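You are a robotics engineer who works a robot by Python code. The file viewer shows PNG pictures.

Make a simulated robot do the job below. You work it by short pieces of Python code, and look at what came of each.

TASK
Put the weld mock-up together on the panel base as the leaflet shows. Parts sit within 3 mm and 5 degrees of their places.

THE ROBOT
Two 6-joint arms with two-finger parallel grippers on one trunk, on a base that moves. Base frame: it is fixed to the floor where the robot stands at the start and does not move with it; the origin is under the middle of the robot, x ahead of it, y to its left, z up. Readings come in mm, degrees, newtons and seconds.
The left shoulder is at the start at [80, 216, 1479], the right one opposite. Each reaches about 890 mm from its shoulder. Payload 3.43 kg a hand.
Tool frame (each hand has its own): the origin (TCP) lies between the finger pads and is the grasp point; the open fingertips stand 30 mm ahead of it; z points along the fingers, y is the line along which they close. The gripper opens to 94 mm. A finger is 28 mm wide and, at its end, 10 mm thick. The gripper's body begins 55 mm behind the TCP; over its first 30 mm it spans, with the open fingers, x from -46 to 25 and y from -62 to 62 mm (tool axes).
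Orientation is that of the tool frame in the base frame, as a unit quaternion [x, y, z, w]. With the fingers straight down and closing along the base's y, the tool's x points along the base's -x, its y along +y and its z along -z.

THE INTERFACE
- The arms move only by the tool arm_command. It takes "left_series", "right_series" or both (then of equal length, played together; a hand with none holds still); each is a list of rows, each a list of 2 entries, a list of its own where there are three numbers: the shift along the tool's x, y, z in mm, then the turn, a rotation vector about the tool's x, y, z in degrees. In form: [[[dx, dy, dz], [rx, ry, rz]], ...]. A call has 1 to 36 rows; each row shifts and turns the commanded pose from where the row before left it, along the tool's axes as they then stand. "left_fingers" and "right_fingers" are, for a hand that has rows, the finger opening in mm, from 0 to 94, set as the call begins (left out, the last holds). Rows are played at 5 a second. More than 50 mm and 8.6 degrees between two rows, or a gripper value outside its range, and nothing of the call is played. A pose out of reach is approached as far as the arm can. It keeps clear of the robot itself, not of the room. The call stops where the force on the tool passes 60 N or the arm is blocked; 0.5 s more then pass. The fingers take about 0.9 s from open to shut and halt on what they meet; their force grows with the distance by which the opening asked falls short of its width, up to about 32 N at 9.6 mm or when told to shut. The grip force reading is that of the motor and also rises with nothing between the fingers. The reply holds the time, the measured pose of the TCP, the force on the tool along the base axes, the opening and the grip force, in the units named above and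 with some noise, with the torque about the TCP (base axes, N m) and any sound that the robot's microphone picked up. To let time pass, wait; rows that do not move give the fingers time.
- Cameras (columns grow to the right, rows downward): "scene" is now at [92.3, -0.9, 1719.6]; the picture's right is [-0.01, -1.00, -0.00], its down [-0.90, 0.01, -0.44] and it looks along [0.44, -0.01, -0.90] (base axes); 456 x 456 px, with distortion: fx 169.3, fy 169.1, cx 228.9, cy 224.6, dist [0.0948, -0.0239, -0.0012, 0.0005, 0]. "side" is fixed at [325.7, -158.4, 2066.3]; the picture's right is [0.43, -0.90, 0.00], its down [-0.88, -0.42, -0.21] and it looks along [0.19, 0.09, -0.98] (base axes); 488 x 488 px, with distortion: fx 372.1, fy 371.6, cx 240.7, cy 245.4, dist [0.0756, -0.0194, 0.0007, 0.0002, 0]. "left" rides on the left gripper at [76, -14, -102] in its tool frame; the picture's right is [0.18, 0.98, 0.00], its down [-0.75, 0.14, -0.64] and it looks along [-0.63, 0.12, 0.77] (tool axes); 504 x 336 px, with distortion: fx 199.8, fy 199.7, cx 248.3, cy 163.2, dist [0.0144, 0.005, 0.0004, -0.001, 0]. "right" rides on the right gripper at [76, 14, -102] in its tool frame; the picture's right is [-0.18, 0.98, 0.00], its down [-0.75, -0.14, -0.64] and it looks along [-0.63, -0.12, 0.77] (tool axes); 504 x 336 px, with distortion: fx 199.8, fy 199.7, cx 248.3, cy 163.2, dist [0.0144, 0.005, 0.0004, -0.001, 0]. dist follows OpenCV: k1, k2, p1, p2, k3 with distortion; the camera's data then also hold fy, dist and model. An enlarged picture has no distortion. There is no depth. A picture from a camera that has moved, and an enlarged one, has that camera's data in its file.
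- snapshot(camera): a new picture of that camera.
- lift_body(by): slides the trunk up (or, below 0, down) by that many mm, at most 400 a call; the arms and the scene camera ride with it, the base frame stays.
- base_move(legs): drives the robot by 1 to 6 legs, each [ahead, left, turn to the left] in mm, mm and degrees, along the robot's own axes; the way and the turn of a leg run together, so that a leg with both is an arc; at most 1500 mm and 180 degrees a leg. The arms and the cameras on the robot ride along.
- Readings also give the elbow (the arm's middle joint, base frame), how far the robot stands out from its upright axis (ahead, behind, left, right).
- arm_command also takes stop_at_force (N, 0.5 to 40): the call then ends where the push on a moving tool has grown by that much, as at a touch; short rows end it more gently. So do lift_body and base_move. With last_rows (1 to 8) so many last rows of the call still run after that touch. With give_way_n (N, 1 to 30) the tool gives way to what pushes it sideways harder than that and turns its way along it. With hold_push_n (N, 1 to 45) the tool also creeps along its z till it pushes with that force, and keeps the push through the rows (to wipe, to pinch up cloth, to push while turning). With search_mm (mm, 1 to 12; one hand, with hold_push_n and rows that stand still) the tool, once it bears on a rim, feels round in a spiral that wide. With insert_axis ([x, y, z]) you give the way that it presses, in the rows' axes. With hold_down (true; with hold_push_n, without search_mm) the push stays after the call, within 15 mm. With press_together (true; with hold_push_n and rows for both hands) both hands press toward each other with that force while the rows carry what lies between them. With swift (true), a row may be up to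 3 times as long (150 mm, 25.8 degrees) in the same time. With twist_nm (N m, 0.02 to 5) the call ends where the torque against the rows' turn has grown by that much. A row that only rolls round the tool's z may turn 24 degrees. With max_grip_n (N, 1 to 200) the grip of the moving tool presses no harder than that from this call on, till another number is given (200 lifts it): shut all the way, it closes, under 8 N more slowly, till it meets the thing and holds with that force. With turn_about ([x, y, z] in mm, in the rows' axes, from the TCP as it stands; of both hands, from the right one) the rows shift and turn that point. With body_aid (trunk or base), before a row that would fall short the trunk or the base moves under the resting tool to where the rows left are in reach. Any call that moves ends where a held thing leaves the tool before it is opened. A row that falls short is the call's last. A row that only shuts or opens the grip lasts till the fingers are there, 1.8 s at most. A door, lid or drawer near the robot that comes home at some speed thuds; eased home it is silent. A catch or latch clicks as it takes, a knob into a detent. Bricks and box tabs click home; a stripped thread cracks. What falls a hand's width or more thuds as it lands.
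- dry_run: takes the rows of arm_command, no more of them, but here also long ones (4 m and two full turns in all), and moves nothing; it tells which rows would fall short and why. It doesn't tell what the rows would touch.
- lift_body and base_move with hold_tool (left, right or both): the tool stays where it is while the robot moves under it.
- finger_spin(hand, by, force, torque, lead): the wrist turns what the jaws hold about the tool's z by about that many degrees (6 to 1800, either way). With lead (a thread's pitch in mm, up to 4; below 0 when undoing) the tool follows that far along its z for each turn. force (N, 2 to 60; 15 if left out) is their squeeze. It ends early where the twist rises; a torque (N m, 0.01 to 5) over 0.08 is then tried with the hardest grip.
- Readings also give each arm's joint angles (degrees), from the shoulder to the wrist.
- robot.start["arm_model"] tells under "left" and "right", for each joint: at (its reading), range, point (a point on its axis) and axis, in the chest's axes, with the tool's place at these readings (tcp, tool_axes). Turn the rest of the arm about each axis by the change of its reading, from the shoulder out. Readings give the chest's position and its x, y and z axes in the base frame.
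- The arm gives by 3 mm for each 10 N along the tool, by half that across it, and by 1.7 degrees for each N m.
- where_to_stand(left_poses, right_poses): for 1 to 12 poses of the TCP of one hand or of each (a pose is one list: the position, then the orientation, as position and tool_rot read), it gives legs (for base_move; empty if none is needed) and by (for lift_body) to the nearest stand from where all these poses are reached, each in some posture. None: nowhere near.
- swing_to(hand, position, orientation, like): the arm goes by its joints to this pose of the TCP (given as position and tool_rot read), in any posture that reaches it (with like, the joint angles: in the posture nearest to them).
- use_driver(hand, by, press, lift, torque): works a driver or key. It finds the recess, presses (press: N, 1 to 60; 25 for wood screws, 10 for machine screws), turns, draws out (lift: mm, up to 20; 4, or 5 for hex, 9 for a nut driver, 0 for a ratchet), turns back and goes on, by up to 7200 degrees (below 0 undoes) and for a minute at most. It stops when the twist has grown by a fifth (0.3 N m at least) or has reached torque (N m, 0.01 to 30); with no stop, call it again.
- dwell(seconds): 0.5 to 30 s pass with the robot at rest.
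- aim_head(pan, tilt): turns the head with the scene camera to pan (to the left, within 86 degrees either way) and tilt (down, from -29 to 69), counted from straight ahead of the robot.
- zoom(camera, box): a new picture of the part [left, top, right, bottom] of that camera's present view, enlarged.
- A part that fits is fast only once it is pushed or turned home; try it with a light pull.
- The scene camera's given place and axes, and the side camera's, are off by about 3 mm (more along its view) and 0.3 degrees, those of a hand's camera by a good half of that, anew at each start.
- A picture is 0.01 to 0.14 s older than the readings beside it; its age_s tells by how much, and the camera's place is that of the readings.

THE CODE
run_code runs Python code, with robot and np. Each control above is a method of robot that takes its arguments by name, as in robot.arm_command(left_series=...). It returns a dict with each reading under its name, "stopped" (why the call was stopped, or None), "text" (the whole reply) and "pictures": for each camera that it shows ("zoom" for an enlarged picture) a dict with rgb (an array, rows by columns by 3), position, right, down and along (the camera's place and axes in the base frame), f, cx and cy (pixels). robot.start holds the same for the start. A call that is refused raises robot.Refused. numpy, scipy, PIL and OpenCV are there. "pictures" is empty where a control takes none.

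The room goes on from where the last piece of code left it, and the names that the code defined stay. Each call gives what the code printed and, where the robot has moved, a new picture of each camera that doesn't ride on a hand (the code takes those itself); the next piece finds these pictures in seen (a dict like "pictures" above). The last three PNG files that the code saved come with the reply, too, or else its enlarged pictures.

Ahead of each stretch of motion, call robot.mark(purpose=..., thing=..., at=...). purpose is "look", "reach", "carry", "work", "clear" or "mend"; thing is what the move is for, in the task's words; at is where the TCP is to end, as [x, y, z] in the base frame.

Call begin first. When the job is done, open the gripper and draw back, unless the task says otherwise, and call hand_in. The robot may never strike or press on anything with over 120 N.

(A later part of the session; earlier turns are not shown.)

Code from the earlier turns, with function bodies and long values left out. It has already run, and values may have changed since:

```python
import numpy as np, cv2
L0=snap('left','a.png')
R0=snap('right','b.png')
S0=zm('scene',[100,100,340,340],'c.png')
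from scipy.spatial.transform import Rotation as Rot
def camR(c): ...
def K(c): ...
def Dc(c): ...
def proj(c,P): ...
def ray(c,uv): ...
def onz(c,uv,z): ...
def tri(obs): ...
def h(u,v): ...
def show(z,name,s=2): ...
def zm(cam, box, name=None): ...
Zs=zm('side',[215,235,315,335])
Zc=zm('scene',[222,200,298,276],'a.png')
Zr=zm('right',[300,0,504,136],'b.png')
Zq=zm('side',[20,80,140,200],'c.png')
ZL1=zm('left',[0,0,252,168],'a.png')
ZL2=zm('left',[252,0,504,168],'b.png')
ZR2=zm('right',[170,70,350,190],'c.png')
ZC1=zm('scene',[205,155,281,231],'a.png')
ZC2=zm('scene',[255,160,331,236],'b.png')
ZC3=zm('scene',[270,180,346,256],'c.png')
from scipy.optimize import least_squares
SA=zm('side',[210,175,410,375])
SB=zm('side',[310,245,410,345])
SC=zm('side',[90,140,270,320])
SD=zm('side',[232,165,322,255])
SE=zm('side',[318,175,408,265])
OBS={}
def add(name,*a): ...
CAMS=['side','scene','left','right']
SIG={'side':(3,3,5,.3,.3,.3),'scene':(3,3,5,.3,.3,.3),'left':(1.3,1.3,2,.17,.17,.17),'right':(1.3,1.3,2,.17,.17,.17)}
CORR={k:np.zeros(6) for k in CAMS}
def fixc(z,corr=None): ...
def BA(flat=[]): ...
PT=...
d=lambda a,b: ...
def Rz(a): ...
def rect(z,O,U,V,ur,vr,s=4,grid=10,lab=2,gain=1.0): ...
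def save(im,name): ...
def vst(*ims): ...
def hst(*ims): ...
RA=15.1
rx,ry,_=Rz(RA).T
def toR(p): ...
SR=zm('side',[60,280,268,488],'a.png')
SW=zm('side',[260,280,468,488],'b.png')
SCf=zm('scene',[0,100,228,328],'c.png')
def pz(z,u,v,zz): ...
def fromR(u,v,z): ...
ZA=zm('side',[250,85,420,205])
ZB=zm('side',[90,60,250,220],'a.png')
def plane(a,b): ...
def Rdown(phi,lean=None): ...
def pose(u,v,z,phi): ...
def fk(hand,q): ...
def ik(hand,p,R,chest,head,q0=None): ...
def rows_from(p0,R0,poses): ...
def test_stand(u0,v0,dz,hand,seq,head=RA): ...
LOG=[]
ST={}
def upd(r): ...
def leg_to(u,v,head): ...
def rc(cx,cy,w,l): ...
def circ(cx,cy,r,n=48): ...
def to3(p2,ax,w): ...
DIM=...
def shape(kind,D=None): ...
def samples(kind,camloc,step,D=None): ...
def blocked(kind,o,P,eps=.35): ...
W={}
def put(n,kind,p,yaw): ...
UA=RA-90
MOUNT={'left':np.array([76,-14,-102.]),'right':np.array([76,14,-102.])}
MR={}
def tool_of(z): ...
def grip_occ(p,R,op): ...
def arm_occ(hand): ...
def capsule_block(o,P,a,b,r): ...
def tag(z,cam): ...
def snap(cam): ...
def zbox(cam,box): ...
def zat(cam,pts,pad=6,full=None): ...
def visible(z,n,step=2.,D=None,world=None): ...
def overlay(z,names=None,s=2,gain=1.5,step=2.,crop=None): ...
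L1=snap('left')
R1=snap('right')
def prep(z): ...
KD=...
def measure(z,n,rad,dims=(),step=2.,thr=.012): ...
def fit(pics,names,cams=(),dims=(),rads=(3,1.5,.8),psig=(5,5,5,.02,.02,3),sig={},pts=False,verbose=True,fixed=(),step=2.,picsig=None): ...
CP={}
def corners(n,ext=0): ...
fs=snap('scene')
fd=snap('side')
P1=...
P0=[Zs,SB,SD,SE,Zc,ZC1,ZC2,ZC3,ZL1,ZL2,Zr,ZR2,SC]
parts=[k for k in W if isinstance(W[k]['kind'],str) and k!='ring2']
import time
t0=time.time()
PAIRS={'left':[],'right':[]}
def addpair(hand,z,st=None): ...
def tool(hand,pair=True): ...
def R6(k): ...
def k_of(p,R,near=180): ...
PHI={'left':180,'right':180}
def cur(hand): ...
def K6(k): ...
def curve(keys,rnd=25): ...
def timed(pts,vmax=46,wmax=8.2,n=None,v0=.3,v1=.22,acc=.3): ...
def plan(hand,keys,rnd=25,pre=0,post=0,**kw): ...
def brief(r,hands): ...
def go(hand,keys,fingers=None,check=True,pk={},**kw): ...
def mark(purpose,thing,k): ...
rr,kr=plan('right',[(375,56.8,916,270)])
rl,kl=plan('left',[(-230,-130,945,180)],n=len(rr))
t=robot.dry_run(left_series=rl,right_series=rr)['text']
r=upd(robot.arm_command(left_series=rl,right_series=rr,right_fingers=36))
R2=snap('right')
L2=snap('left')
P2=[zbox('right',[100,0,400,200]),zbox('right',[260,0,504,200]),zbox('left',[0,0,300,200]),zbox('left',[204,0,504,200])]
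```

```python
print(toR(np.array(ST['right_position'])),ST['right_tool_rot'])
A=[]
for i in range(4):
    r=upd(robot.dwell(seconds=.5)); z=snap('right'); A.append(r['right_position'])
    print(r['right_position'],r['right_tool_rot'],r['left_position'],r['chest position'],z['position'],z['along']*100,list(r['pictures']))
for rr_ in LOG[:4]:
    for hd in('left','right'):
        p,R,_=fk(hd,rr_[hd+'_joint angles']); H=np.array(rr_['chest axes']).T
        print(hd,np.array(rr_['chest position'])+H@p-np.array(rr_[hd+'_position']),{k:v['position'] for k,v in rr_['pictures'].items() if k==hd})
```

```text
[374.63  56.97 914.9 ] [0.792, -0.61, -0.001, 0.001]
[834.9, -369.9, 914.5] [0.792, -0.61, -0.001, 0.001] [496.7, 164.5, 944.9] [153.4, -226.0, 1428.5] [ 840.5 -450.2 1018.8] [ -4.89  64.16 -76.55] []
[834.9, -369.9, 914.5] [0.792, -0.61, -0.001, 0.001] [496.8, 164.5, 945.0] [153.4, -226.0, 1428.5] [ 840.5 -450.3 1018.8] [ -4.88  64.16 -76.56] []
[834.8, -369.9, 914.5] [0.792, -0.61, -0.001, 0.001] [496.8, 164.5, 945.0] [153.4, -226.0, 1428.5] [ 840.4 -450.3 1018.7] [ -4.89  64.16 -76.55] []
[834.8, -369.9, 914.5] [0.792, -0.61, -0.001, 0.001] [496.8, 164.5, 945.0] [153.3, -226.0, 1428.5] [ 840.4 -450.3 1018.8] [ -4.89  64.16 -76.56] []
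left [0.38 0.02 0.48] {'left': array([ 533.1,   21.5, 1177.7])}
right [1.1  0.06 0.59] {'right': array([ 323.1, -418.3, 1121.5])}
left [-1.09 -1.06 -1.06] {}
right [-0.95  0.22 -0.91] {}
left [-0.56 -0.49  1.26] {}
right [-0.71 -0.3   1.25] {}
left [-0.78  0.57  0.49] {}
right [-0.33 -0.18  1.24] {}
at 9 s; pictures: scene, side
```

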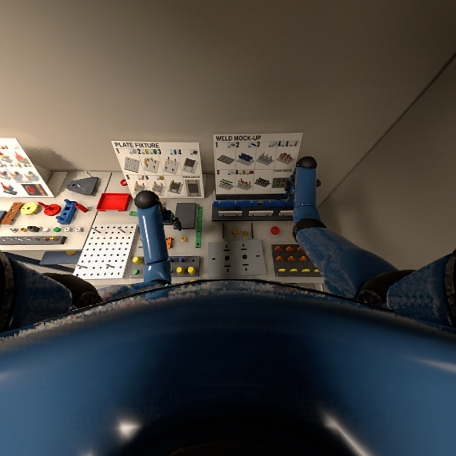

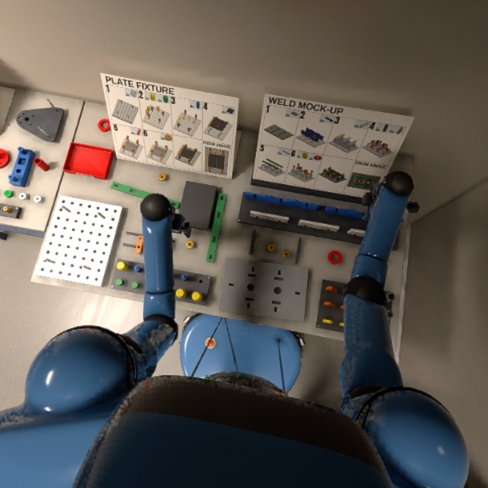

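```python
F1=zbox('right',[180,95,320,190]); show(F1,'a.png')
FL=zbox('left',[110,85,250,180]); show(FL,'b.png'); FL2=zbox('left',[270,110,410,205]); show(FL2,'c.png')
print(R2['position'],F1['position'])
```

```text
[ 840.2 -450.3 1019.1] [ 840.4 -450.3 1018.8]
at 9 s; pictures: a.png, b.png, c.png
```

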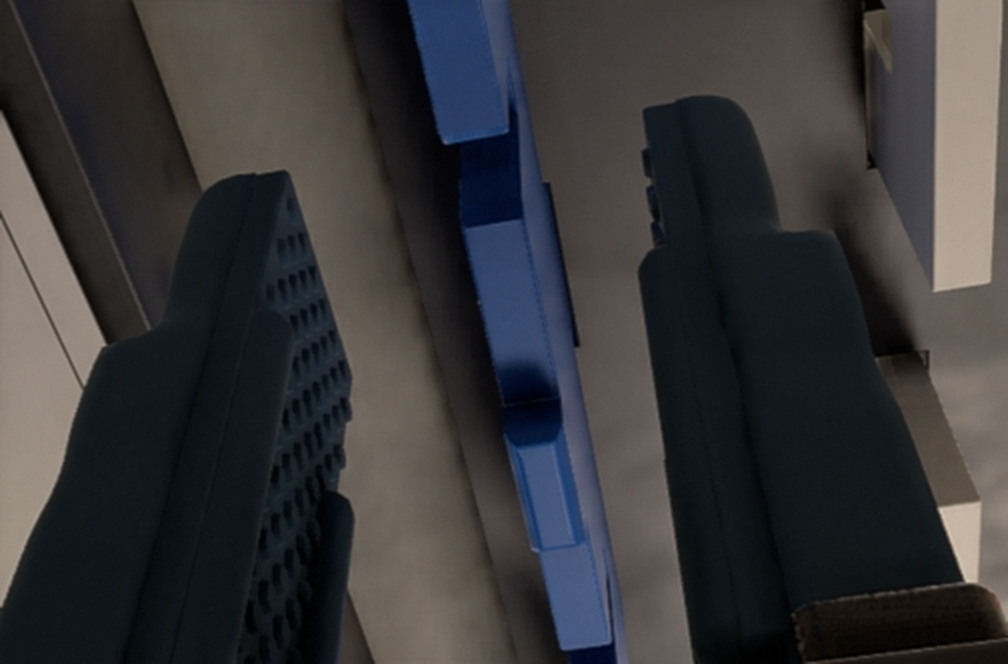

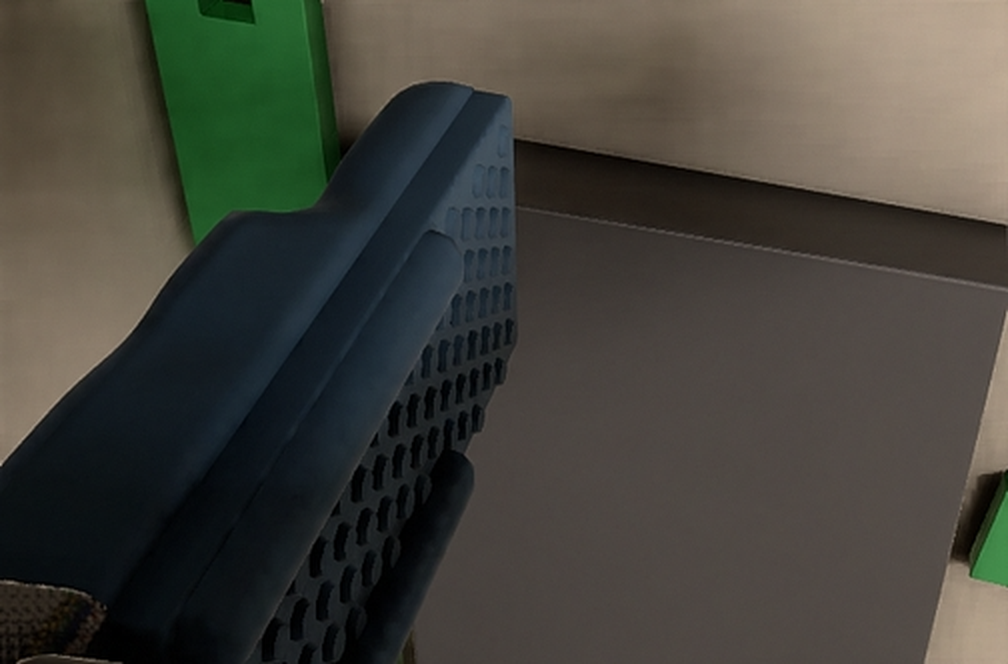

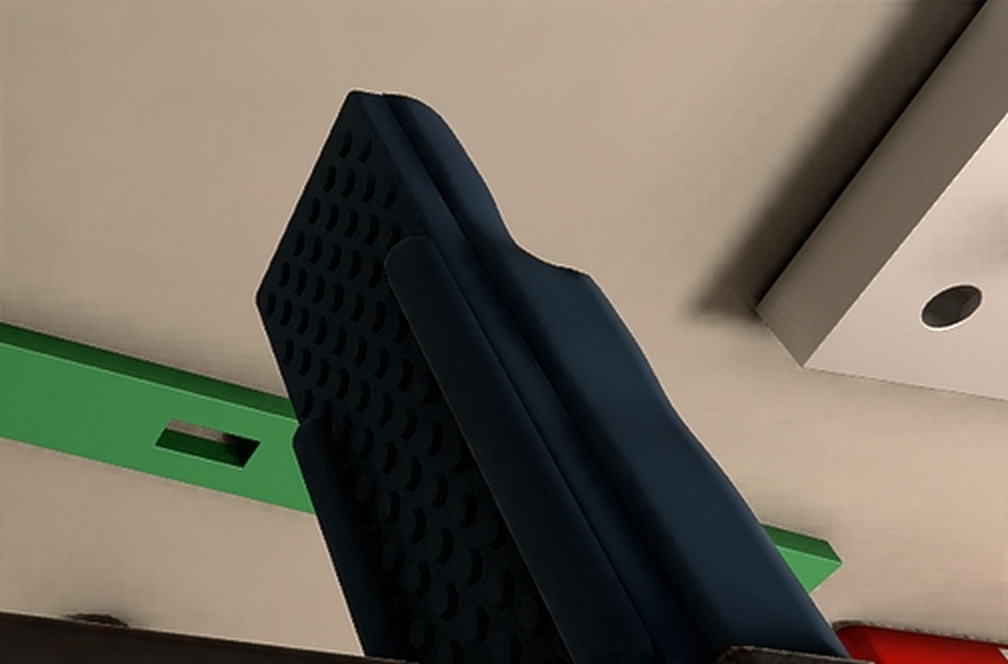

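```python
FO=[(F1,35.9,-1,1,287,170),(F1,35.9,-1,-1,352,381),(F1,35.9,1,1,644,108),(ZR2,93.9,1,1,791,184),(ZR2,93.9,1,-1,788,371),(ZR2,93.9,-1,1,69,310),(ZR2,93.9,-1,-1,141,466),
    (FL,93.7,-1,1,511,95),(FL,93.7,-1,-1,517,345),(FL2,93.7,1,1,351,90),(FL2,93.7,1,-1,256,300)]
NOM={'left':np.array([76,-14,-102.]),'right':np.array([76,14,-102.])}
def incam(z,hd,x):
    c=dict(z); c['position']=NOM[hd]+x[:3]; c['right'],c['down'],c['along']=Rot.from_rotvec(x[3:6],degrees=True).as_matrix().T@MR[hd]; return c
def fres(x):
    out=[]
    for z,op,sy,sx,u,v in FO:
        hd=z['cam']; c=incam(z,hd,x[:6] if hd=='left' else x[6:12]); out+=list((proj(c,[sx*x[12],sy*(op/2+x[13]),30])-h(u,v))/1.)
    return np.r_[out,x[:12]/np.array([2,2,2,.2,.2,.2]*2),(x[12]-13)/2,x[13]/1]
s=least_squares(fres,np.r_[np.zeros(12),13,0]); print(s.x, np.sqrt(np.diag(np.linalg.inv(s.jac.T@s.jac)))); print(s.fun[:22])
print(MR['left'].round(4),MR['right'].round(4))
```

```text
[-2.8   0.06  3.37  0.    0.   -0.01  1.93  1.06 -0.45  0.03  0.02 -0.03 13.83  0.83] [0.55 0.54 0.64 0.19 0.18 0.11 0.61 0.52 0.78 0.19 0.18 0.12 0.1  0.19]
[-0.28  0.05 -0.2  -0.08  0.05  0.36  0.24  0.11 -0.02 -0.7   0.11 -0.91  0.26  1.04 -0.03  0.7   0.3  -0.65  0.26 -0.45 -0.61  0.35]
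[[ 0.18  0.98  0.  ]
 [-0.75  0.14 -0.64]
 [-0.63  0.12  0.77]] [[-0.18  0.98  0.  ]
 [-0.75 -0.14 -0.64]
 [-0.63 -0.12  0.77]]
at 9 s; pictures: none, as the robot has not moved
```

```python
MT={'left':NOM['left']+s.x[:3],'right':NOM['right']+s.x[6:9]}
LOOKS={}
def relook(z,st):
    cam=z['cam']; key=(cam,st['time'] if cam!='side' else 0); z['look']=LOOKS.setdefault(key,dict(d=np.zeros(6),key=key))
    z.setdefault('given',z['position'].copy())
    if cam in MT: z['tcp']=np.array(st[cam+'_position']); z['position']=z['tcp']+camR(z).T@MR[cam]@MT[cam]
    return z
def fixc(z,corr=None):
    d=(corr or CORR)[z['cam']]; R=camR(z); c=dict(z); lk=z['look']['d'] if 'look' in z else np.zeros(6)
    c['position']=z['position']+R.T@d[:3]+lk[:3]
    c['right'],c['down'],c['along']=Rot.from_rotvec(np.radians(d[3:])).as_matrix().T@R@Rot.from_rotvec(np.radians(lk[3:])).as_matrix().T
    return c
def tool_of(z):
    lk=z['look']['d']; R=Rot.from_rotvec(np.radians(lk[3:])).as_matrix()@camR(z).T@MR[z['cam']]; return z['tcp']+lk[:3],R
def tag(z,cam,st=None):
    st=st or ST; z['cam']=cam; z['occ']=[]; z['caps']=[]; relook(z,st)
    for hd in('left','right'):
        p,R=np.array(st[hd+'_position']),Rot.from_quat(st[hd+'_tool_rot']).as_matrix()
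        if hd!=cam: keep=dict(ST); ST.update({k:v for k,v in st.items() if k not in('pictures','text')}); z['caps']+=arm_occ(hd); ST.update(keep)
        z['occ']+=grip_occ(p,R,st[hd+'_opening'])
    z['t']=st['time']; return z
def grip_occ(p,R,op):
    O=[]
    for s_ in(-1,1):
        O.append((('box',30,12,24),p+R@[0,s_*(op/2+5.4),31],R)); O.append((('box',33,22,72),p+R@[0,s_*(op/2+10.4),14],R))
    O.append((('box',62,128,60),p+R@[-8,0,-54],R)); return O
for z in [SA,SB,SC,SD,SE,Zs,Zq,Zc,ZC1,ZC2,ZC3,S0,ZL1,ZL2,L0,Zr,ZR2,R0,ZA,ZB,SCf,SR,SW]: tag(z,z['cam'],robot.start)
for z in P1+[L1,R1]: tag(z,z['cam'],LOG[2])
for z in P2+[L2,R2]: tag(z,z['cam'],LOG[3])
tag(F1,'right');tag(FL,'left');tag(FL2,'left')
for hd in MT: CORR[hd][:3]=0; SIG[hd]=(.4,.4,.5,.17,.17,.17)
shift=np.array([1.5,1.2,-3.7])
for w in W.values(): w['p']=w['p']+shift
for k in PT: PT[k]=PT[k]+shift
for cam,z in(('side',Zs),('scene',Zc)): CORR[cam][:3]+=camR(z)@shift
LSIG=(.8,.8,.8,.05,.05,.05)
def fit(pics,names,cams=(),dims=(),rads=(3,1.5,.8),psig=(5,5,5,.02,.02,3),sig={},pts=False,verbose=True,fixed=(),step=2.,looks=None):
    p0={}
    for it,rad in enumerate(rads):
        MS=[m for z in pics for n in (names or z['names']) if n in z.get('world',W) for m in [measure(z,n,rad,dims,step)] if m]
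        ws={}; [ws.setdefault(id(m['w']),(m['n'],m['w'])) for m in MS if fixed!='all' and m['n'] not in fixed]
        lks={id(m['z']['look']):m['z']['look'] for m in MS if m['z']['cam']!='side'} if looks else {}
        col={}; N=0
        for k,(n,w) in ws.items(): col[k]=N; N+=6; p0.setdefault(k,(w['p'].copy(),w['R'].copy()))
        for k in list(cams)+list(lks): col[k]=N; N+=6
        for k in dims: col[k]=N; N+=1; p0.setdefault(k,DIM[k])
        pn=list(OBS) if pts else []
        for k in pn: col['pt'+k]=N; N+=3
        if N==0: print('nothing seen'); return []
        for gn in range(4):
            Hs=np.zeros((N,N)); gr=np.zeros(N)
            def acc(J,r):
                i=np.where(np.abs(J).sum(0)>0)[0]; J=J[:,i]; Hs[np.ix_(i,i)]+=J.T@J; gr[i]+=J.T@r
            def camJ(J,z,c,P,JP):
                X=-np.radians(1)*np.cross(P-c['position'],JP)
                if z['cam'] in cams: Rc=camR(c); k=col[z['cam']]; J[:,k:k+3]=-JP@Rc.T; J[:,k+3:k+6]=X@Rc.T
                if id(z['look']) in lks: k=col[id(z['look'])]; J[:,k:k+3]=-JP; J[:,k+3:k+6]=X
            for m in MS:
                z,w=m['z'],m['w']; c=fixc(z); P=w['p']+m['Pl']@w['R'].T; uv=proj(c,P); r=((uv-m['m'])*m['nn']).sum(1)
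                JP=np.stack([((proj(c,P+.01*e)-uv)*m['nn']).sum(1)/.01 for e in np.eye(3)],1)
                s0=np.hypot(.5,.1*m['ppm']); sc=max(s0,rad*m['ppm']*.35/(1+gn)); wt=m['wt']/np.sqrt(1+(r/sc)**2)/(1+(r/(4*sc))**2)/s0/max(1,np.sqrt(len(r)/25))
                J=np.zeros((len(r),N))
                if id(w) in col: k=col[id(w)]; J[:,k:k+3]=JP; J[:,k+3:k+6]=np.radians(1)*np.cross(P-w['p'],JP)
                camJ(J,z,c,P,JP)
                for k,dP in m['dP'].items(): J[:,col[k]]=(JP*(dP@w['R'].T)).sum(1)
                acc(J*wt[:,None],r*wt); m['r']=r
            for n in pn:
                for z,uv in OBS[n]:
                    c=fixc(z); P=PT[n]; u0=proj(c,P); JP=np.stack([(proj(c,P+.01*e)-u0)/.01 for e in np.eye(3)],1); J=np.zeros((2,N)); k=col['pt'+n]; J[:,k:k+3]=JP; camJ(J,z,c,np.tile(P,(2,1)),JP); r=u0-uv; wt=1/.8/np.sqrt(1+(r/1.)**2); acc(J*wt[:,None],r*wt)
            for k,(n,w) in ws.items():
                sg=np.array(sig.get(n,psig),float); pp,RR=p0[k]; d=np.r_[w['p']-pp,Rot.from_matrix(w['R']@RR.T).as_rotvec(degrees=True)]
                if w['kind'] in('pipe','ring'): sg[5]=.01
                B=np.zeros((6,6)); B[:3,:3]=B[3:,3:]=RR.T; J=np.zeros((6,N)); J[:,col[k]:col[k]+6]=B/sg[:,None]; acc(J,B@d/sg)
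            for k in cams: sg=np.array(SIG[k]); i=col[k]+np.arange(6); Hs[i,i]+=1/sg**2; gr[i]+=CORR[k]/sg**2
            for k,l in lks.items(): sg=np.array(looks); i=col[k]+np.arange(6); Hs[i,i]+=1/sg**2; gr[i]+=l['d']/sg**2
            for k in dims: i=col[k]; Hs[i,i]+=1/4; gr[i]+=(DIM[k]-p0[k])/4
            dx=-np.linalg.solve(Hs,gr)
            for k,(n,w) in ws.items(): d=dx[col[k]:col[k]+6]; w['p']=w['p']+d[:3]; w['R']=Rot.from_rotvec(d[3:],degrees=True).as_matrix()@w['R']
            for k in cams: CORR[k]=CORR[k]+dx[col[k]:col[k]+6]
            for k,l in lks.items(): l['d']=l['d']+dx[col[k]:col[k]+6]
            for k in dims:
                DIM[k]+=dx[col[k]]
                for m in MS:
                    if k in m['dP']: m['Pl']=m['Pl']+m['dP'][k]*dx[col[k]]
            for n in pn: PT[n]=PT[n]+dx[col['pt'+n]:col['pt'+n]+3]
    sd=np.sqrt(np.diag(np.linalg.inv(Hs)))
    if verbose:
        for k,(n,w) in ws.items():
            e=Rot.from_matrix(Rz(UA).T@w['R']).as_euler('ZYX',degrees=True); rr=np.concatenate([m['r']/m['ppm'] for m in MS if m['w'] is w])
            print(n,toR(w['p']),'ypr',e,'moved',toR(w['p'])-toR(p0[k][0]),'sd',sd[col[k]:col[k]+6][[0,1,2,5]],'n',len(rr),'mad %.2f'%np.median(np.abs(rr)))
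        for k in cams: print(k,CORR[k],sd[col[k]:col[k]+6])
        for k,l in lks.items():
            mm=[m for m in MS if m['z']['look'] is l]; z=mm[0]['z']; rr=np.concatenate([m['r']/m['ppm'] for m in mm])
            print('look',l['key'],l['d'],'sd',sd[col[k]:col[k]+3],'given-reading',(z['given']-z['tcp']-camR(z).T@MR[z['cam']]@NOM[z['cam']]) if 'tcp' in z else '','n',len(rr),'mad %.2f'%np.median(np.abs(rr)))
        if dims: print({k:(round(float(DIM[k]),2),round(float(sd[col[k]]),2)) for k in dims})
    return MS
def tool(hand,pair=True): return tool_of(snap(hand))
fs=snap('scene'); fd=snap('side')
P2+=[zat('scene',corners('base'),full=fs),zat('side',corners('fl1'),full=fd),zat('side',corners('fl2'),full=fd),zat('side',corners('base'),full=fd),zat('side',corners('web1'),full=fd)]
t0=time.time()
MS=fit(P0+P1+P2,parts,cams=CAMS,dims=['webH','gH','lugH','pH','pTop','rT','flT'],rads=(2.5,1.5,1),pts=True,looks=LSIG,psig=(4,4,2,.02,.02,3))
print(time.time()-t0)
save(overlay(P2[0]),'a.png'); save(overlay(P2[2]),'b.png')
```

```text
base [  91.44 -246.53  812.92] ypr [3.51 0.   0.  ] moved [-0.36 -0.9   0.62] sd [0.4  0.4  0.37 0.07] n 5448 mad 0.14
gus1 [ 309.42 -257.33  815.47] ypr [ 0.49  0.   -0.  ] moved [-0.26 -0.72  0.17] sd [0.43 0.4  0.43 0.28] n 493 mad 0.11
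gus2 [ 364.46 -257.28  815.55] ypr [ 0.67 -0.   -0.  ] moved [-0.21 -0.68  0.07] sd [0.45 0.4  0.44 0.29] n 457 mad 0.13
gus3 [ 419.49 -257.2   815.6 ] ypr [ 0.79 -0.   -0.  ] moved [-0.18 -0.63  0.07] sd [0.48 0.41 0.46 0.36] n 395 mad 0.15
gus4 [ 309.44 -207.32  815.4 ] ypr [ 0.24 -0.   -0.  ] moved [-0.16 -0.69 -0.03] sd [0.41 0.39 0.36 0.23] n 530 mad 0.10
gus5 [ 364.51 -207.22  815.44] ypr [ 0.22 -0.    0.  ] moved [-0.21 -0.69 -0.04] sd [0.43 0.39 0.38 0.2 ] n 549 mad 0.12
gus6 [ 419.65 -207.07  815.29] ypr [ 0.3  0.  -0. ] moved [-0.19 -0.64 -0.04] sd [0.46 0.39 0.4  0.22] n 530 mad 0.14
lug1 [ 309.39 -312.43  815.91] ypr [ 0.83 -0.   -0.  ] moved [-0.22 -0.74  0.56] sd [0.43 0.41 0.49 0.31] n 374 mad 0.15
lug2 [ 364.48 -312.42  815.94] ypr [-0.01 -0.   -0.  ] moved [ 0.05 -0.53  0.1 ] sd [0.45 0.42 0.48 0.36] n 234 mad 0.14
pipe1 [ 479.55 -257.08  816.07] ypr [74.9 -0.  -0. ] moved [ 0.54 -0.36 -1.91] sd [0.52 0.41 0.53 0.01] n 345 mad 0.11
pipe2 [ 479.59 -202.03  815.75] ypr [74.9 -0.  -0. ] moved [-0.16 -0.59  0.19] sd [0.49 0.4  0.45 0.01] n 712 mad 0.13
ring1 [309.55 -93.83 799.68] ypr [74.9 -0.  -0. ] moved [-0.25 -0.52  0.04] sd [0.41 0.4  0.36 0.01] n 1530 mad 0.17
web1 [ 93.78  57.72 815.49] ypr [ 0.1 -0.   0. ] moved [-0.33 -0.48 -0.22] sd [0.43 0.43 0.4  0.07] n 2530 mad 0.13
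cross1 [ 63.84  -2.48 804.58] ypr [ 0.07 -0.    0.  ] moved [-0.38 -0.6  -0.11] sd [0.43 0.4  0.42 0.08] n 1221 mad 0.08
cross2 [233.98  -2.25 804.59] ypr [0.07 0.   0.01] moved [-0.24 -0.42 -0.32] sd [0.39 0.42 0.41 0.08] n 1432 mad 0.12
web2 [374.13  58.25 815.43] ypr [ 0.1  0.  -0. ] moved [-0.23 -0.36 -0.22] sd [0.42 0.47 0.43 0.07] n 2694 mad 0.16
cross3 [404.12  -1.95 804.48] ypr [ 0.05 -0.    0.  ] moved [-0.36 -0.52 -0.05] sd [0.43 0.45 0.41 0.08] n 1174 mad 0.11
fl1 [-109.47  -64.75  799.8 ] ypr [91.11 -0.   -0.  ] moved [-0.3  -0.81 -0.5 ] sd [0.54 0.39 0.5  0.07] n 1061 mad 0.10
fl2 [-375.03    2.15  800.71] ypr [-7.25  0.    0.  ] moved [-0.66 -1.11  0.41] sd [0.76 0.45 0.6  0.07] n 1498 mad 0.12
lug3 [ 419.8  -311.88  815.18] ypr [0.27 0.   0.  ] moved [ 0.24 -0.26 -0.29] sd [1.03 0.67 1.56 0.75] n 94 mad 0.12
lug4 [ 474.66 -312.93  815.55] ypr [-3.89 -0.   -0.  ] moved [ 0.38 -0.69 -0.15] sd [1.28 0.91 1.85 1.55] n 20 mad 0.04
side [-0.34  2.09  4.32 -0.13 -0.05 -0.15] [1.2  1.18 0.48 0.05 0.05 0.06]
scene [-0.22  4.79  8.19 -0.11 -0.26 -0.11] [0.96 0.91 0.67 0.05 0.06 0.06]
left [ 0.06  0.18  0.01  0.09  0.19 -0.01] [0.35 0.36 0.41 0.07 0.06 0.06]
right [-0.06 -0.01 -0.16 -0.09 -0.   -0.03] [0.33 0.34 0.4  0.05 0.05 0.06]
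look ('scene', 0.0) [-0.45  0.05 -0.23  0.   -0.01 -0.01] sd [0.58 0.61 0.56] given-reading  n 6448 mad 0.14
look ('left', 0.0) [-0.26  0.44  0.7  -0.01 -0.   -0.  ] sd [0.47 0.43 0.42] given-reading [-2.01 -0.03  0.  ] n 1262 mad 0.17
look ('right', 0.0) [-0.21  0.54  0.07 -0.02  0.01  0.03] sd [0.46 0.48 0.42] given-reading [-0.01 -1.09  1.9 ] n 1681 mad 0.13
look ('left', 3.4) [ 0.3  -0.36  0.09 -0.01 -0.01  0.01] sd [0.43 0.45 0.42] given-reading [-1.43 -1.05 -0.93] n 1201 mad 0.15
look ('right', 3.4) [ 0.53 -0.7   0.2   0.01 -0.02 -0.04] sd [0.47 0.44 0.43] given-reading [ 1.03 -1.97  2.99] n 810 mad 0.13
look ('scene', 3.4) [ 0.25  0.03  0.04  0.    0.01 -0.  ] sd [0.57 0.61 0.55] given-reading  n 2858 mad 0.15
look ('right', 6.8) [ 0.03 -0.45  0.02 -0.01  0.01  0.01] sd [0.51 0.52 0.42] given-reading [-0.49 -3.17  2.28] n 1129 mad 0.11
look ('left', 6.8) [ 0.49  0.49 -0.33  0.03  0.03  0.01] sd [0.51 0.46 0.51] given-reading [-0.46  0.82  0.1 ] n 727 mad 0.07
look ('scene', 8.8) [-0.01  0.01 -0.15 -0.   -0.    0.02] sd [0.63 0.65 0.61] given-reading  n 706 mad 0.14
{'webH': (48.98, 0.14), 'gH': (43.44, 0.14), 'lugH': (29.03, 0.29), 'pH': (56.24, 0.28), 'pTop': (67.02, 0.25), 'rT': (9.19, 0.12), 'flT': (7.09, 0.17)}
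15.832980871200562
at 9 s; pictures: a.png, b.png
```

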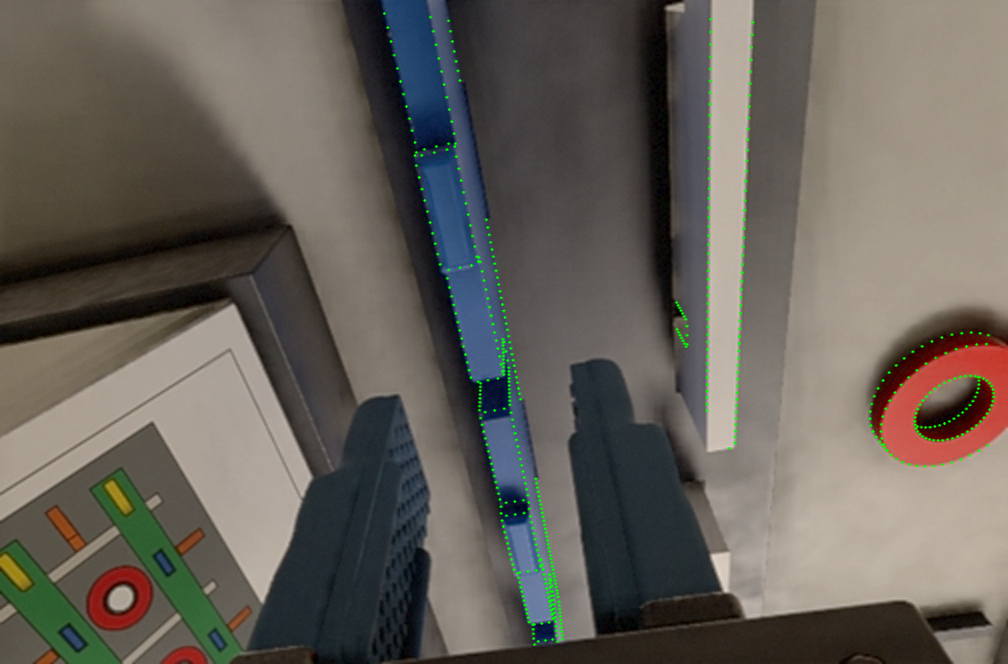

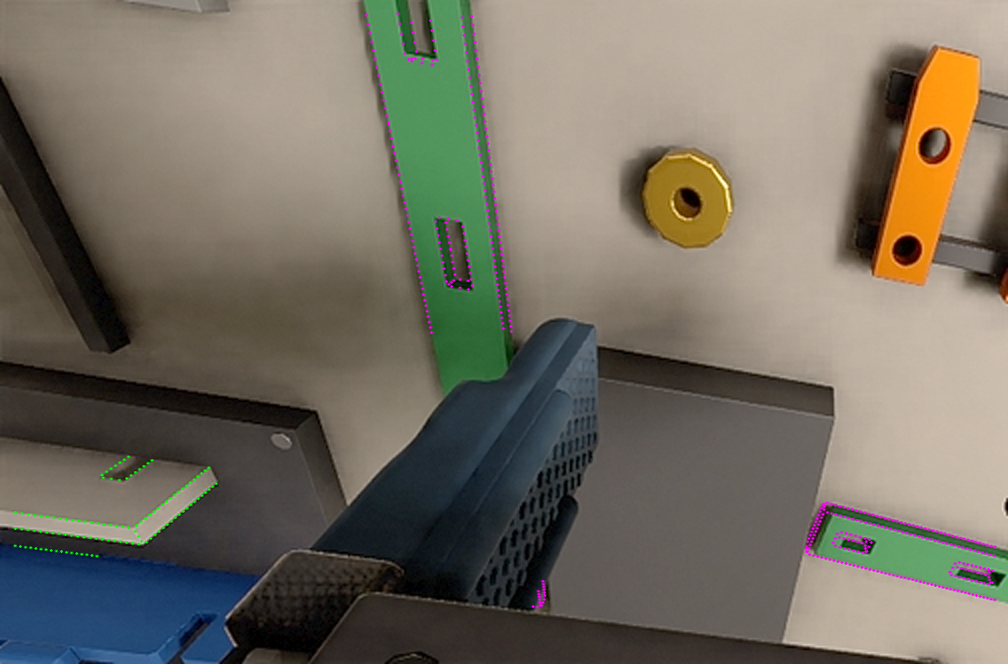

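```python
DIM.update(webH=49.5,flT=6,rT=9.6)
BOX={'right':[[130,0,390,174],[280,0,504,200],[0,0,220,200]],'left':[[114,0,374,174],[0,0,224,200],[284,0,504,200]]}
def look(hand,boxes=None): return [zbox(hand,b) for b in (boxes or BOX[hand])]
def loc(Z,names,rads=(1.5,.8),**kw): return fit(Z,names,fixed='all',looks=LSIG,rads=rads,**kw)
def yaw_of(n): return Rot.from_matrix(Rz(UA).T@W[n]['R']).as_euler('ZYX',degrees=True)[0]
Z=look('right'); loc(Z,['web2','cross3','ring1','base'])
print(cur('right'))
u,v,zz=toR(W['web2']['p'])
r=go('right',[(u,v,900,270+yaw_of('web2')),(u,v,862,270+yaw_of('web2'))],pk=dict(vmax=30,rnd=6))
Z=look('right'); loc(Z,['web2','cross3','ring1','base']); print(cur('right'))
save(overlay(Z[0]),'a.png')
```

```text
look ('right', 8.8) [-0.03 -0.5   0.46 -0.03 -0.05  0.02] sd [0.09 0.18 0.14] given-reading [-0.51 -3.26  2.38] n 1232 mad 0.10
[375.09  57.13 914.96 269.68  -0.04  -0.1 ]
t 10.2 stopped=None | right at [373.86  58.32 863.4  270.17  -0.05  -0.14] F [-1.5, -0.4, 0.2] T [0.03, 0.02, 0.0] open 35.9 grip 0.2 right joints allow a turn about the tool's z of: [270.0, -70.0]
look ('right', 10.2) [ 0.61 -0.89  0.35 -0.02 -0.04 -0.02] sd [0.06 0.12 0.09] given-reading [ 0.42 -2.17  1.14] n 913 mad 0.12
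[374.87  58.68 863.75 270.15  -0.03  -0.11]
at 10 s; pictures: scene, side, a.png
```

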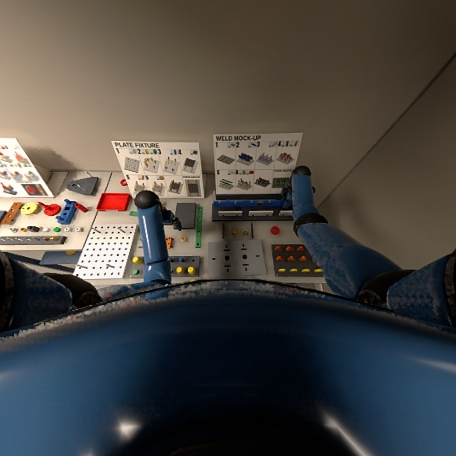

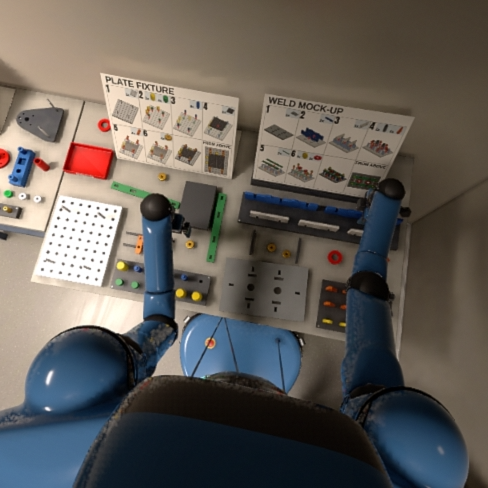

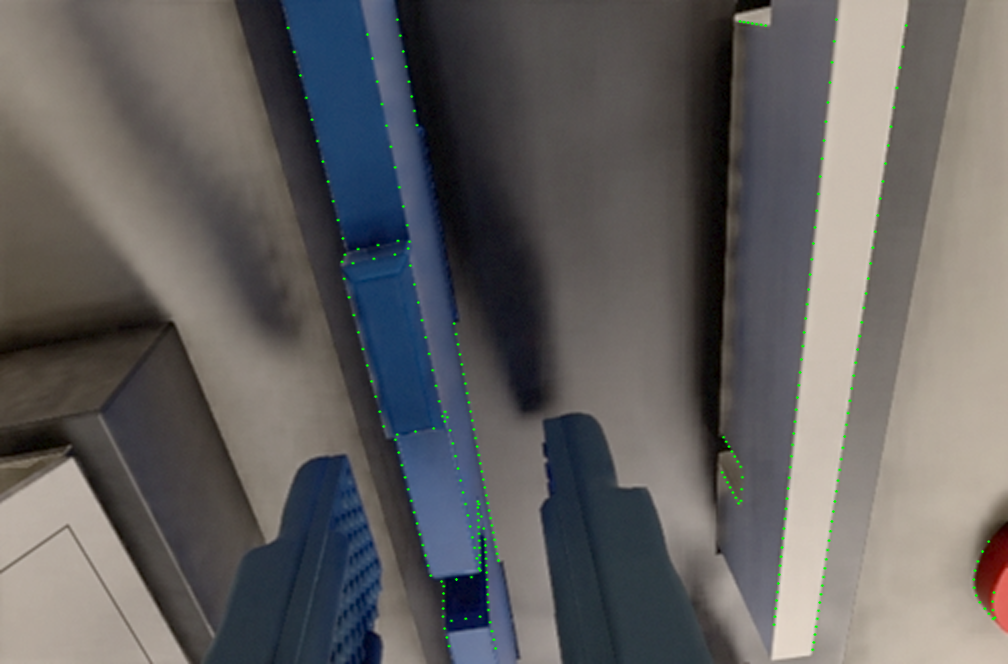

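```python
HELD={}
ZERO=[[0,0,0],[0,0,0]]
def shut(hand,n,op=0,**kw):
    p,R=tool(hand); w=W[n]; rel=(R.T@(w['p']-p),R.T@w['R'])
    r=upd(robot.arm_command(**{hand+'_series':[ZERO],hand+'_fingers':op},**kw)); brief(r,[hand])
    W[n]=dict(w); HELD[hand]=[n,*rel]; print('in hand',rel[0],Rot.from_matrix(rel[1]).as_euler('ZYX',degrees=True)); return r
def ride(hand):
    n,pr,Rr=HELD[hand]; p,R=tool(hand); W[n]=dict(kind=W[n]['kind'],p=p+R@pr,R=R@Rr)
def regrasp(hand):
    n=HELD[hand][0]; p,R=tool(hand); w=W[n]; HELD[hand][1:]=[R.T@(w['p']-p),R.T@w['R']]
    print('in hand',HELD[hand][1],Rot.from_matrix(HELD[hand][2]).as_euler('ZYX',degrees=True))
def goal(x,y,z,yaw): b=W['base']; return b['p']+b['R']@np.array([x,y,z],float), b['R']@Rz(yaw)
def tool_for(hand,g,near,up=0):
    n,pr,Rr=HELD[hand]; R=g[1]@Rr.T; return k_of(g[0]+[0,0,up]-R@pr,R,near)
def freeze(Z):
    for z in Z: z['world']=dict(W)
    return Z
HIST=[]
def keep(Z,names):
    for z in freeze(Z): z['names']=names; HIST.append(z)
keep(P0+P1+P2,parts); keep(Z,['web2','cross3','ring1','base'])
shut('right','web2')
Z=look('right'); loc(Z,['cross3','ring1','base']); ride('right')
fit(Z,['web2'],rads=(1.2,.6),psig=(.7,1,.2,.5,.3,.5)); regrasp('right')
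G=goal(0,-40,0,0); kh=tool_for('right',G,273,up=17); k0=cur('right'); print(kh)
mark('carry','blue web',tool_for('right',G,273))
up=k0.copy(); up[2]=926; mid=kh.copy(); mid[2]=915; mid[:2]+=[15,18]
r=go('right',[up,mid,kh],pk=dict(rnd=[22,30],v0=.15,acc=.25))
ride('right'); Z=look('right'); save(overlay(Z[0]),'a.png'); save(overlay(Z[1]),'b.png')
```

```text
t 10.9 stopped=None | right at [373.9   58.1  863.5  270.13   0.34   0.22] F [0.5, 1.6, 1.3] T [-0.03, -0.03, -0.03] open 11.8 grip 31.6 right joints allow a turn about the tool's z of: [270.0, -70.0]
in hand [-0.72  0.33 48.32] [   0.06    0.03 -179.89]
look ('right', 10.9) [ 0.68 -0.83  0.39 -0.02 -0.05  0.  ] sd [0.09 0.15 0.22] given-reading [-0.23 -2.17  1.31] n 440 mad 0.15
web2 [374.49  58.47 815.52] ypr [ 0.09 -0.39 -0.45] moved [ 0.01  0.04 -0.05] sd [0.11 0.27 0.19 0.08] n 327 mad 0.21
in hand [-0.7   0.29 48.37] [  0.04   0.02 179.29]
[  94.63 -286.72  878.29  273.56   -0.03    0.71]
t 14.9 stopped=None | right at [  94.26 -289.24  878.6   273.8    -0.26    0.7 ] F [0.0, -0.3, -0.1] T [-0.01, -0.02, 0.01] open 11.7 grip 31.9 right joints allow a turn about the tool's z of: [220.0, -120.0]
at 15 s; pictures: scene, side, a.png, b.png
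```

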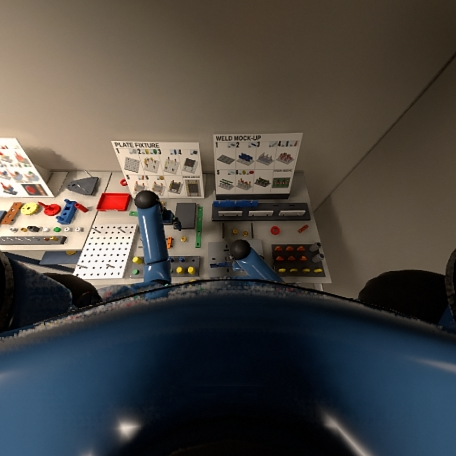

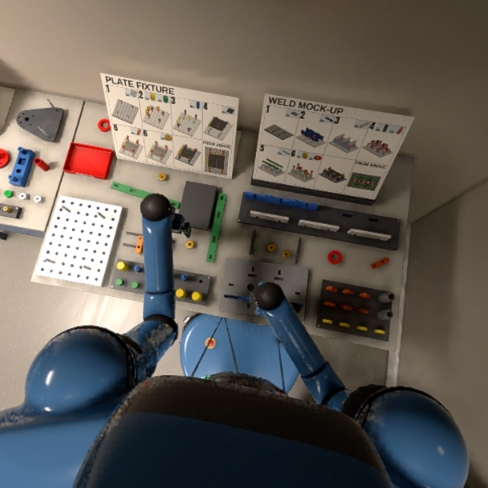

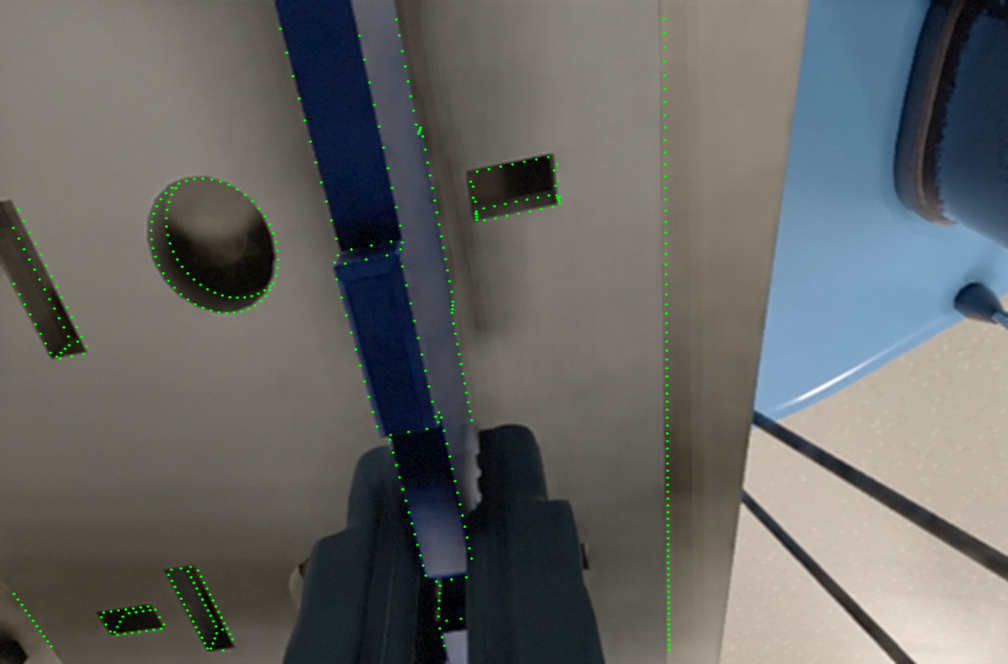

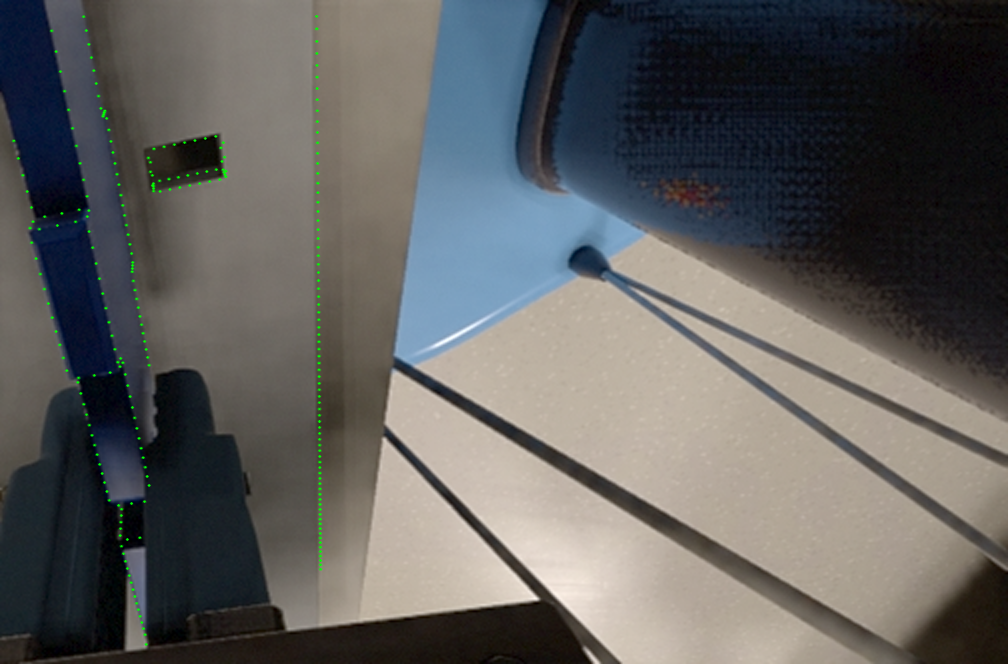

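```python
Z=look('right',[[130,0,390,174],[0,0,220,200],[200,0,340,95],[210,70,350,165]])
fit(Z,['base'],rads=(1.5,.8,.5),looks=LSIG,psig=(.1,.1,.05,.02,.02,.1)); ride('right')
MS=fit(Z,['web2'],rads=(1,.5,.4),psig=(.7,1,.3,1,.5,.5),step=1.5); regrasp('right')
def inbase(n):
    b=W['base']; w=W[n]; return b['R'].T@(w['p']-b['p']),Rot.from_matrix(b['R'].T@w['R']).as_euler('ZYX',degrees=True)
print(inbase('web2'),cur('right'))
save(overlay(Z[2],gain=1.8),'a.png'); save(overlay(Z[3],gain=1.8),'b.png')
```

```text
base [  91.44 -246.52  812.92] ypr [ 3.58  0.01 -0.  ] moved [ 0.    0.01 -0.  ] sd [0.1  0.1  0.05 0.05] n 688 mad 0.12
look ('right', 14.9) [-0.77  0.06  0.31 -0.01 -0.01 -0.01] sd [0.2  0.17 0.13] given-reading [-1.04 -0.02 -0.28] n 688 mad 0.12
web2 [  92.54 -289.93  830.33] ypr [ 3.86  0.55 -0.14] moved [-0.53 -0.21 -0.21] sd [0.07 0.18 0.24 0.06] n 528 mad 0.07
in hand [-1.25  0.47 48.58] [ -0.07  -0.31 179.16]
(array([ -1.62, -43.4 ,  17.42]), array([ 0.28,  0.55, -0.14])) [  94.   -289.96  878.91  273.78   -0.25    0.7 ]
at 15 s; pictures: a.png, b.png
```

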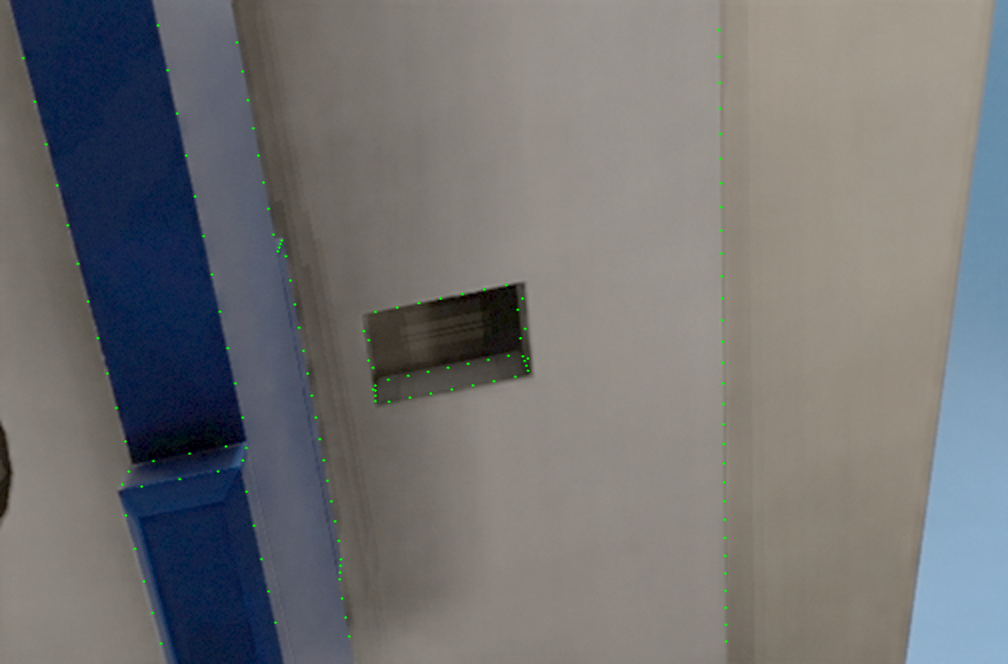

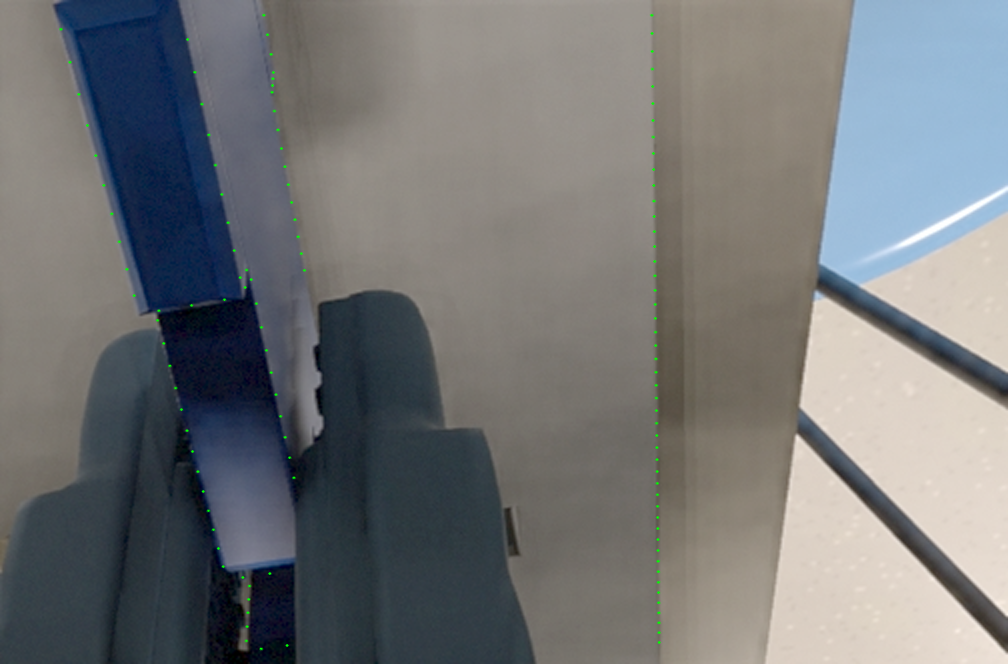

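```python
ZX=[zat('side',corners('base')),zat('scene',corners('base'))]
MS=fit(ZX,['base'],fixed='all',looks=LSIG,rads=(1.5,1))
MS=fit(Z+ZX,['web2'],rads=(1.2,.8,.5),psig=(.7,1,.3,1,.5,.5),step=1.5); regrasp('right'); print(inbase('web2'))
for m in MS: print(m['z']['cam'],len(m['r']),np.median(np.abs(m['r']))/m['ppm'])
save(overlay(ZX[0],gain=1.8),'a.png'); save(overlay(ZX[1],gain=1.8),'b.png')
```

```text
look ('scene', 14.9) [-0.01 -0.03 -0.42 -0.01  0.01  0.02] sd [0.57 0.57 0.63] given-reading  n 207 mad 0.18
web2 [  92.78 -289.79  830.17] ypr [ 3.69  0.36 -0.17] moved [ 0.24  0.15 -0.16] sd [0.06 0.13 0.23 0.03] n 966 mad 0.10
in hand [-0.99  0.34 48.74] [  0.1   -0.11 179.13]
(array([ -1.37, -43.26,  17.26]), array([ 0.1 ,  0.35, -0.17]))
right 164 0.080221531720065
right 179 0.09118031881838858
right 99 0.039906669244156964
right 89 0.0778384074271176
side 215 0.1433226466851308
scene 220 0.16165977257447384
at 15 s; pictures: a.png, b.png
```

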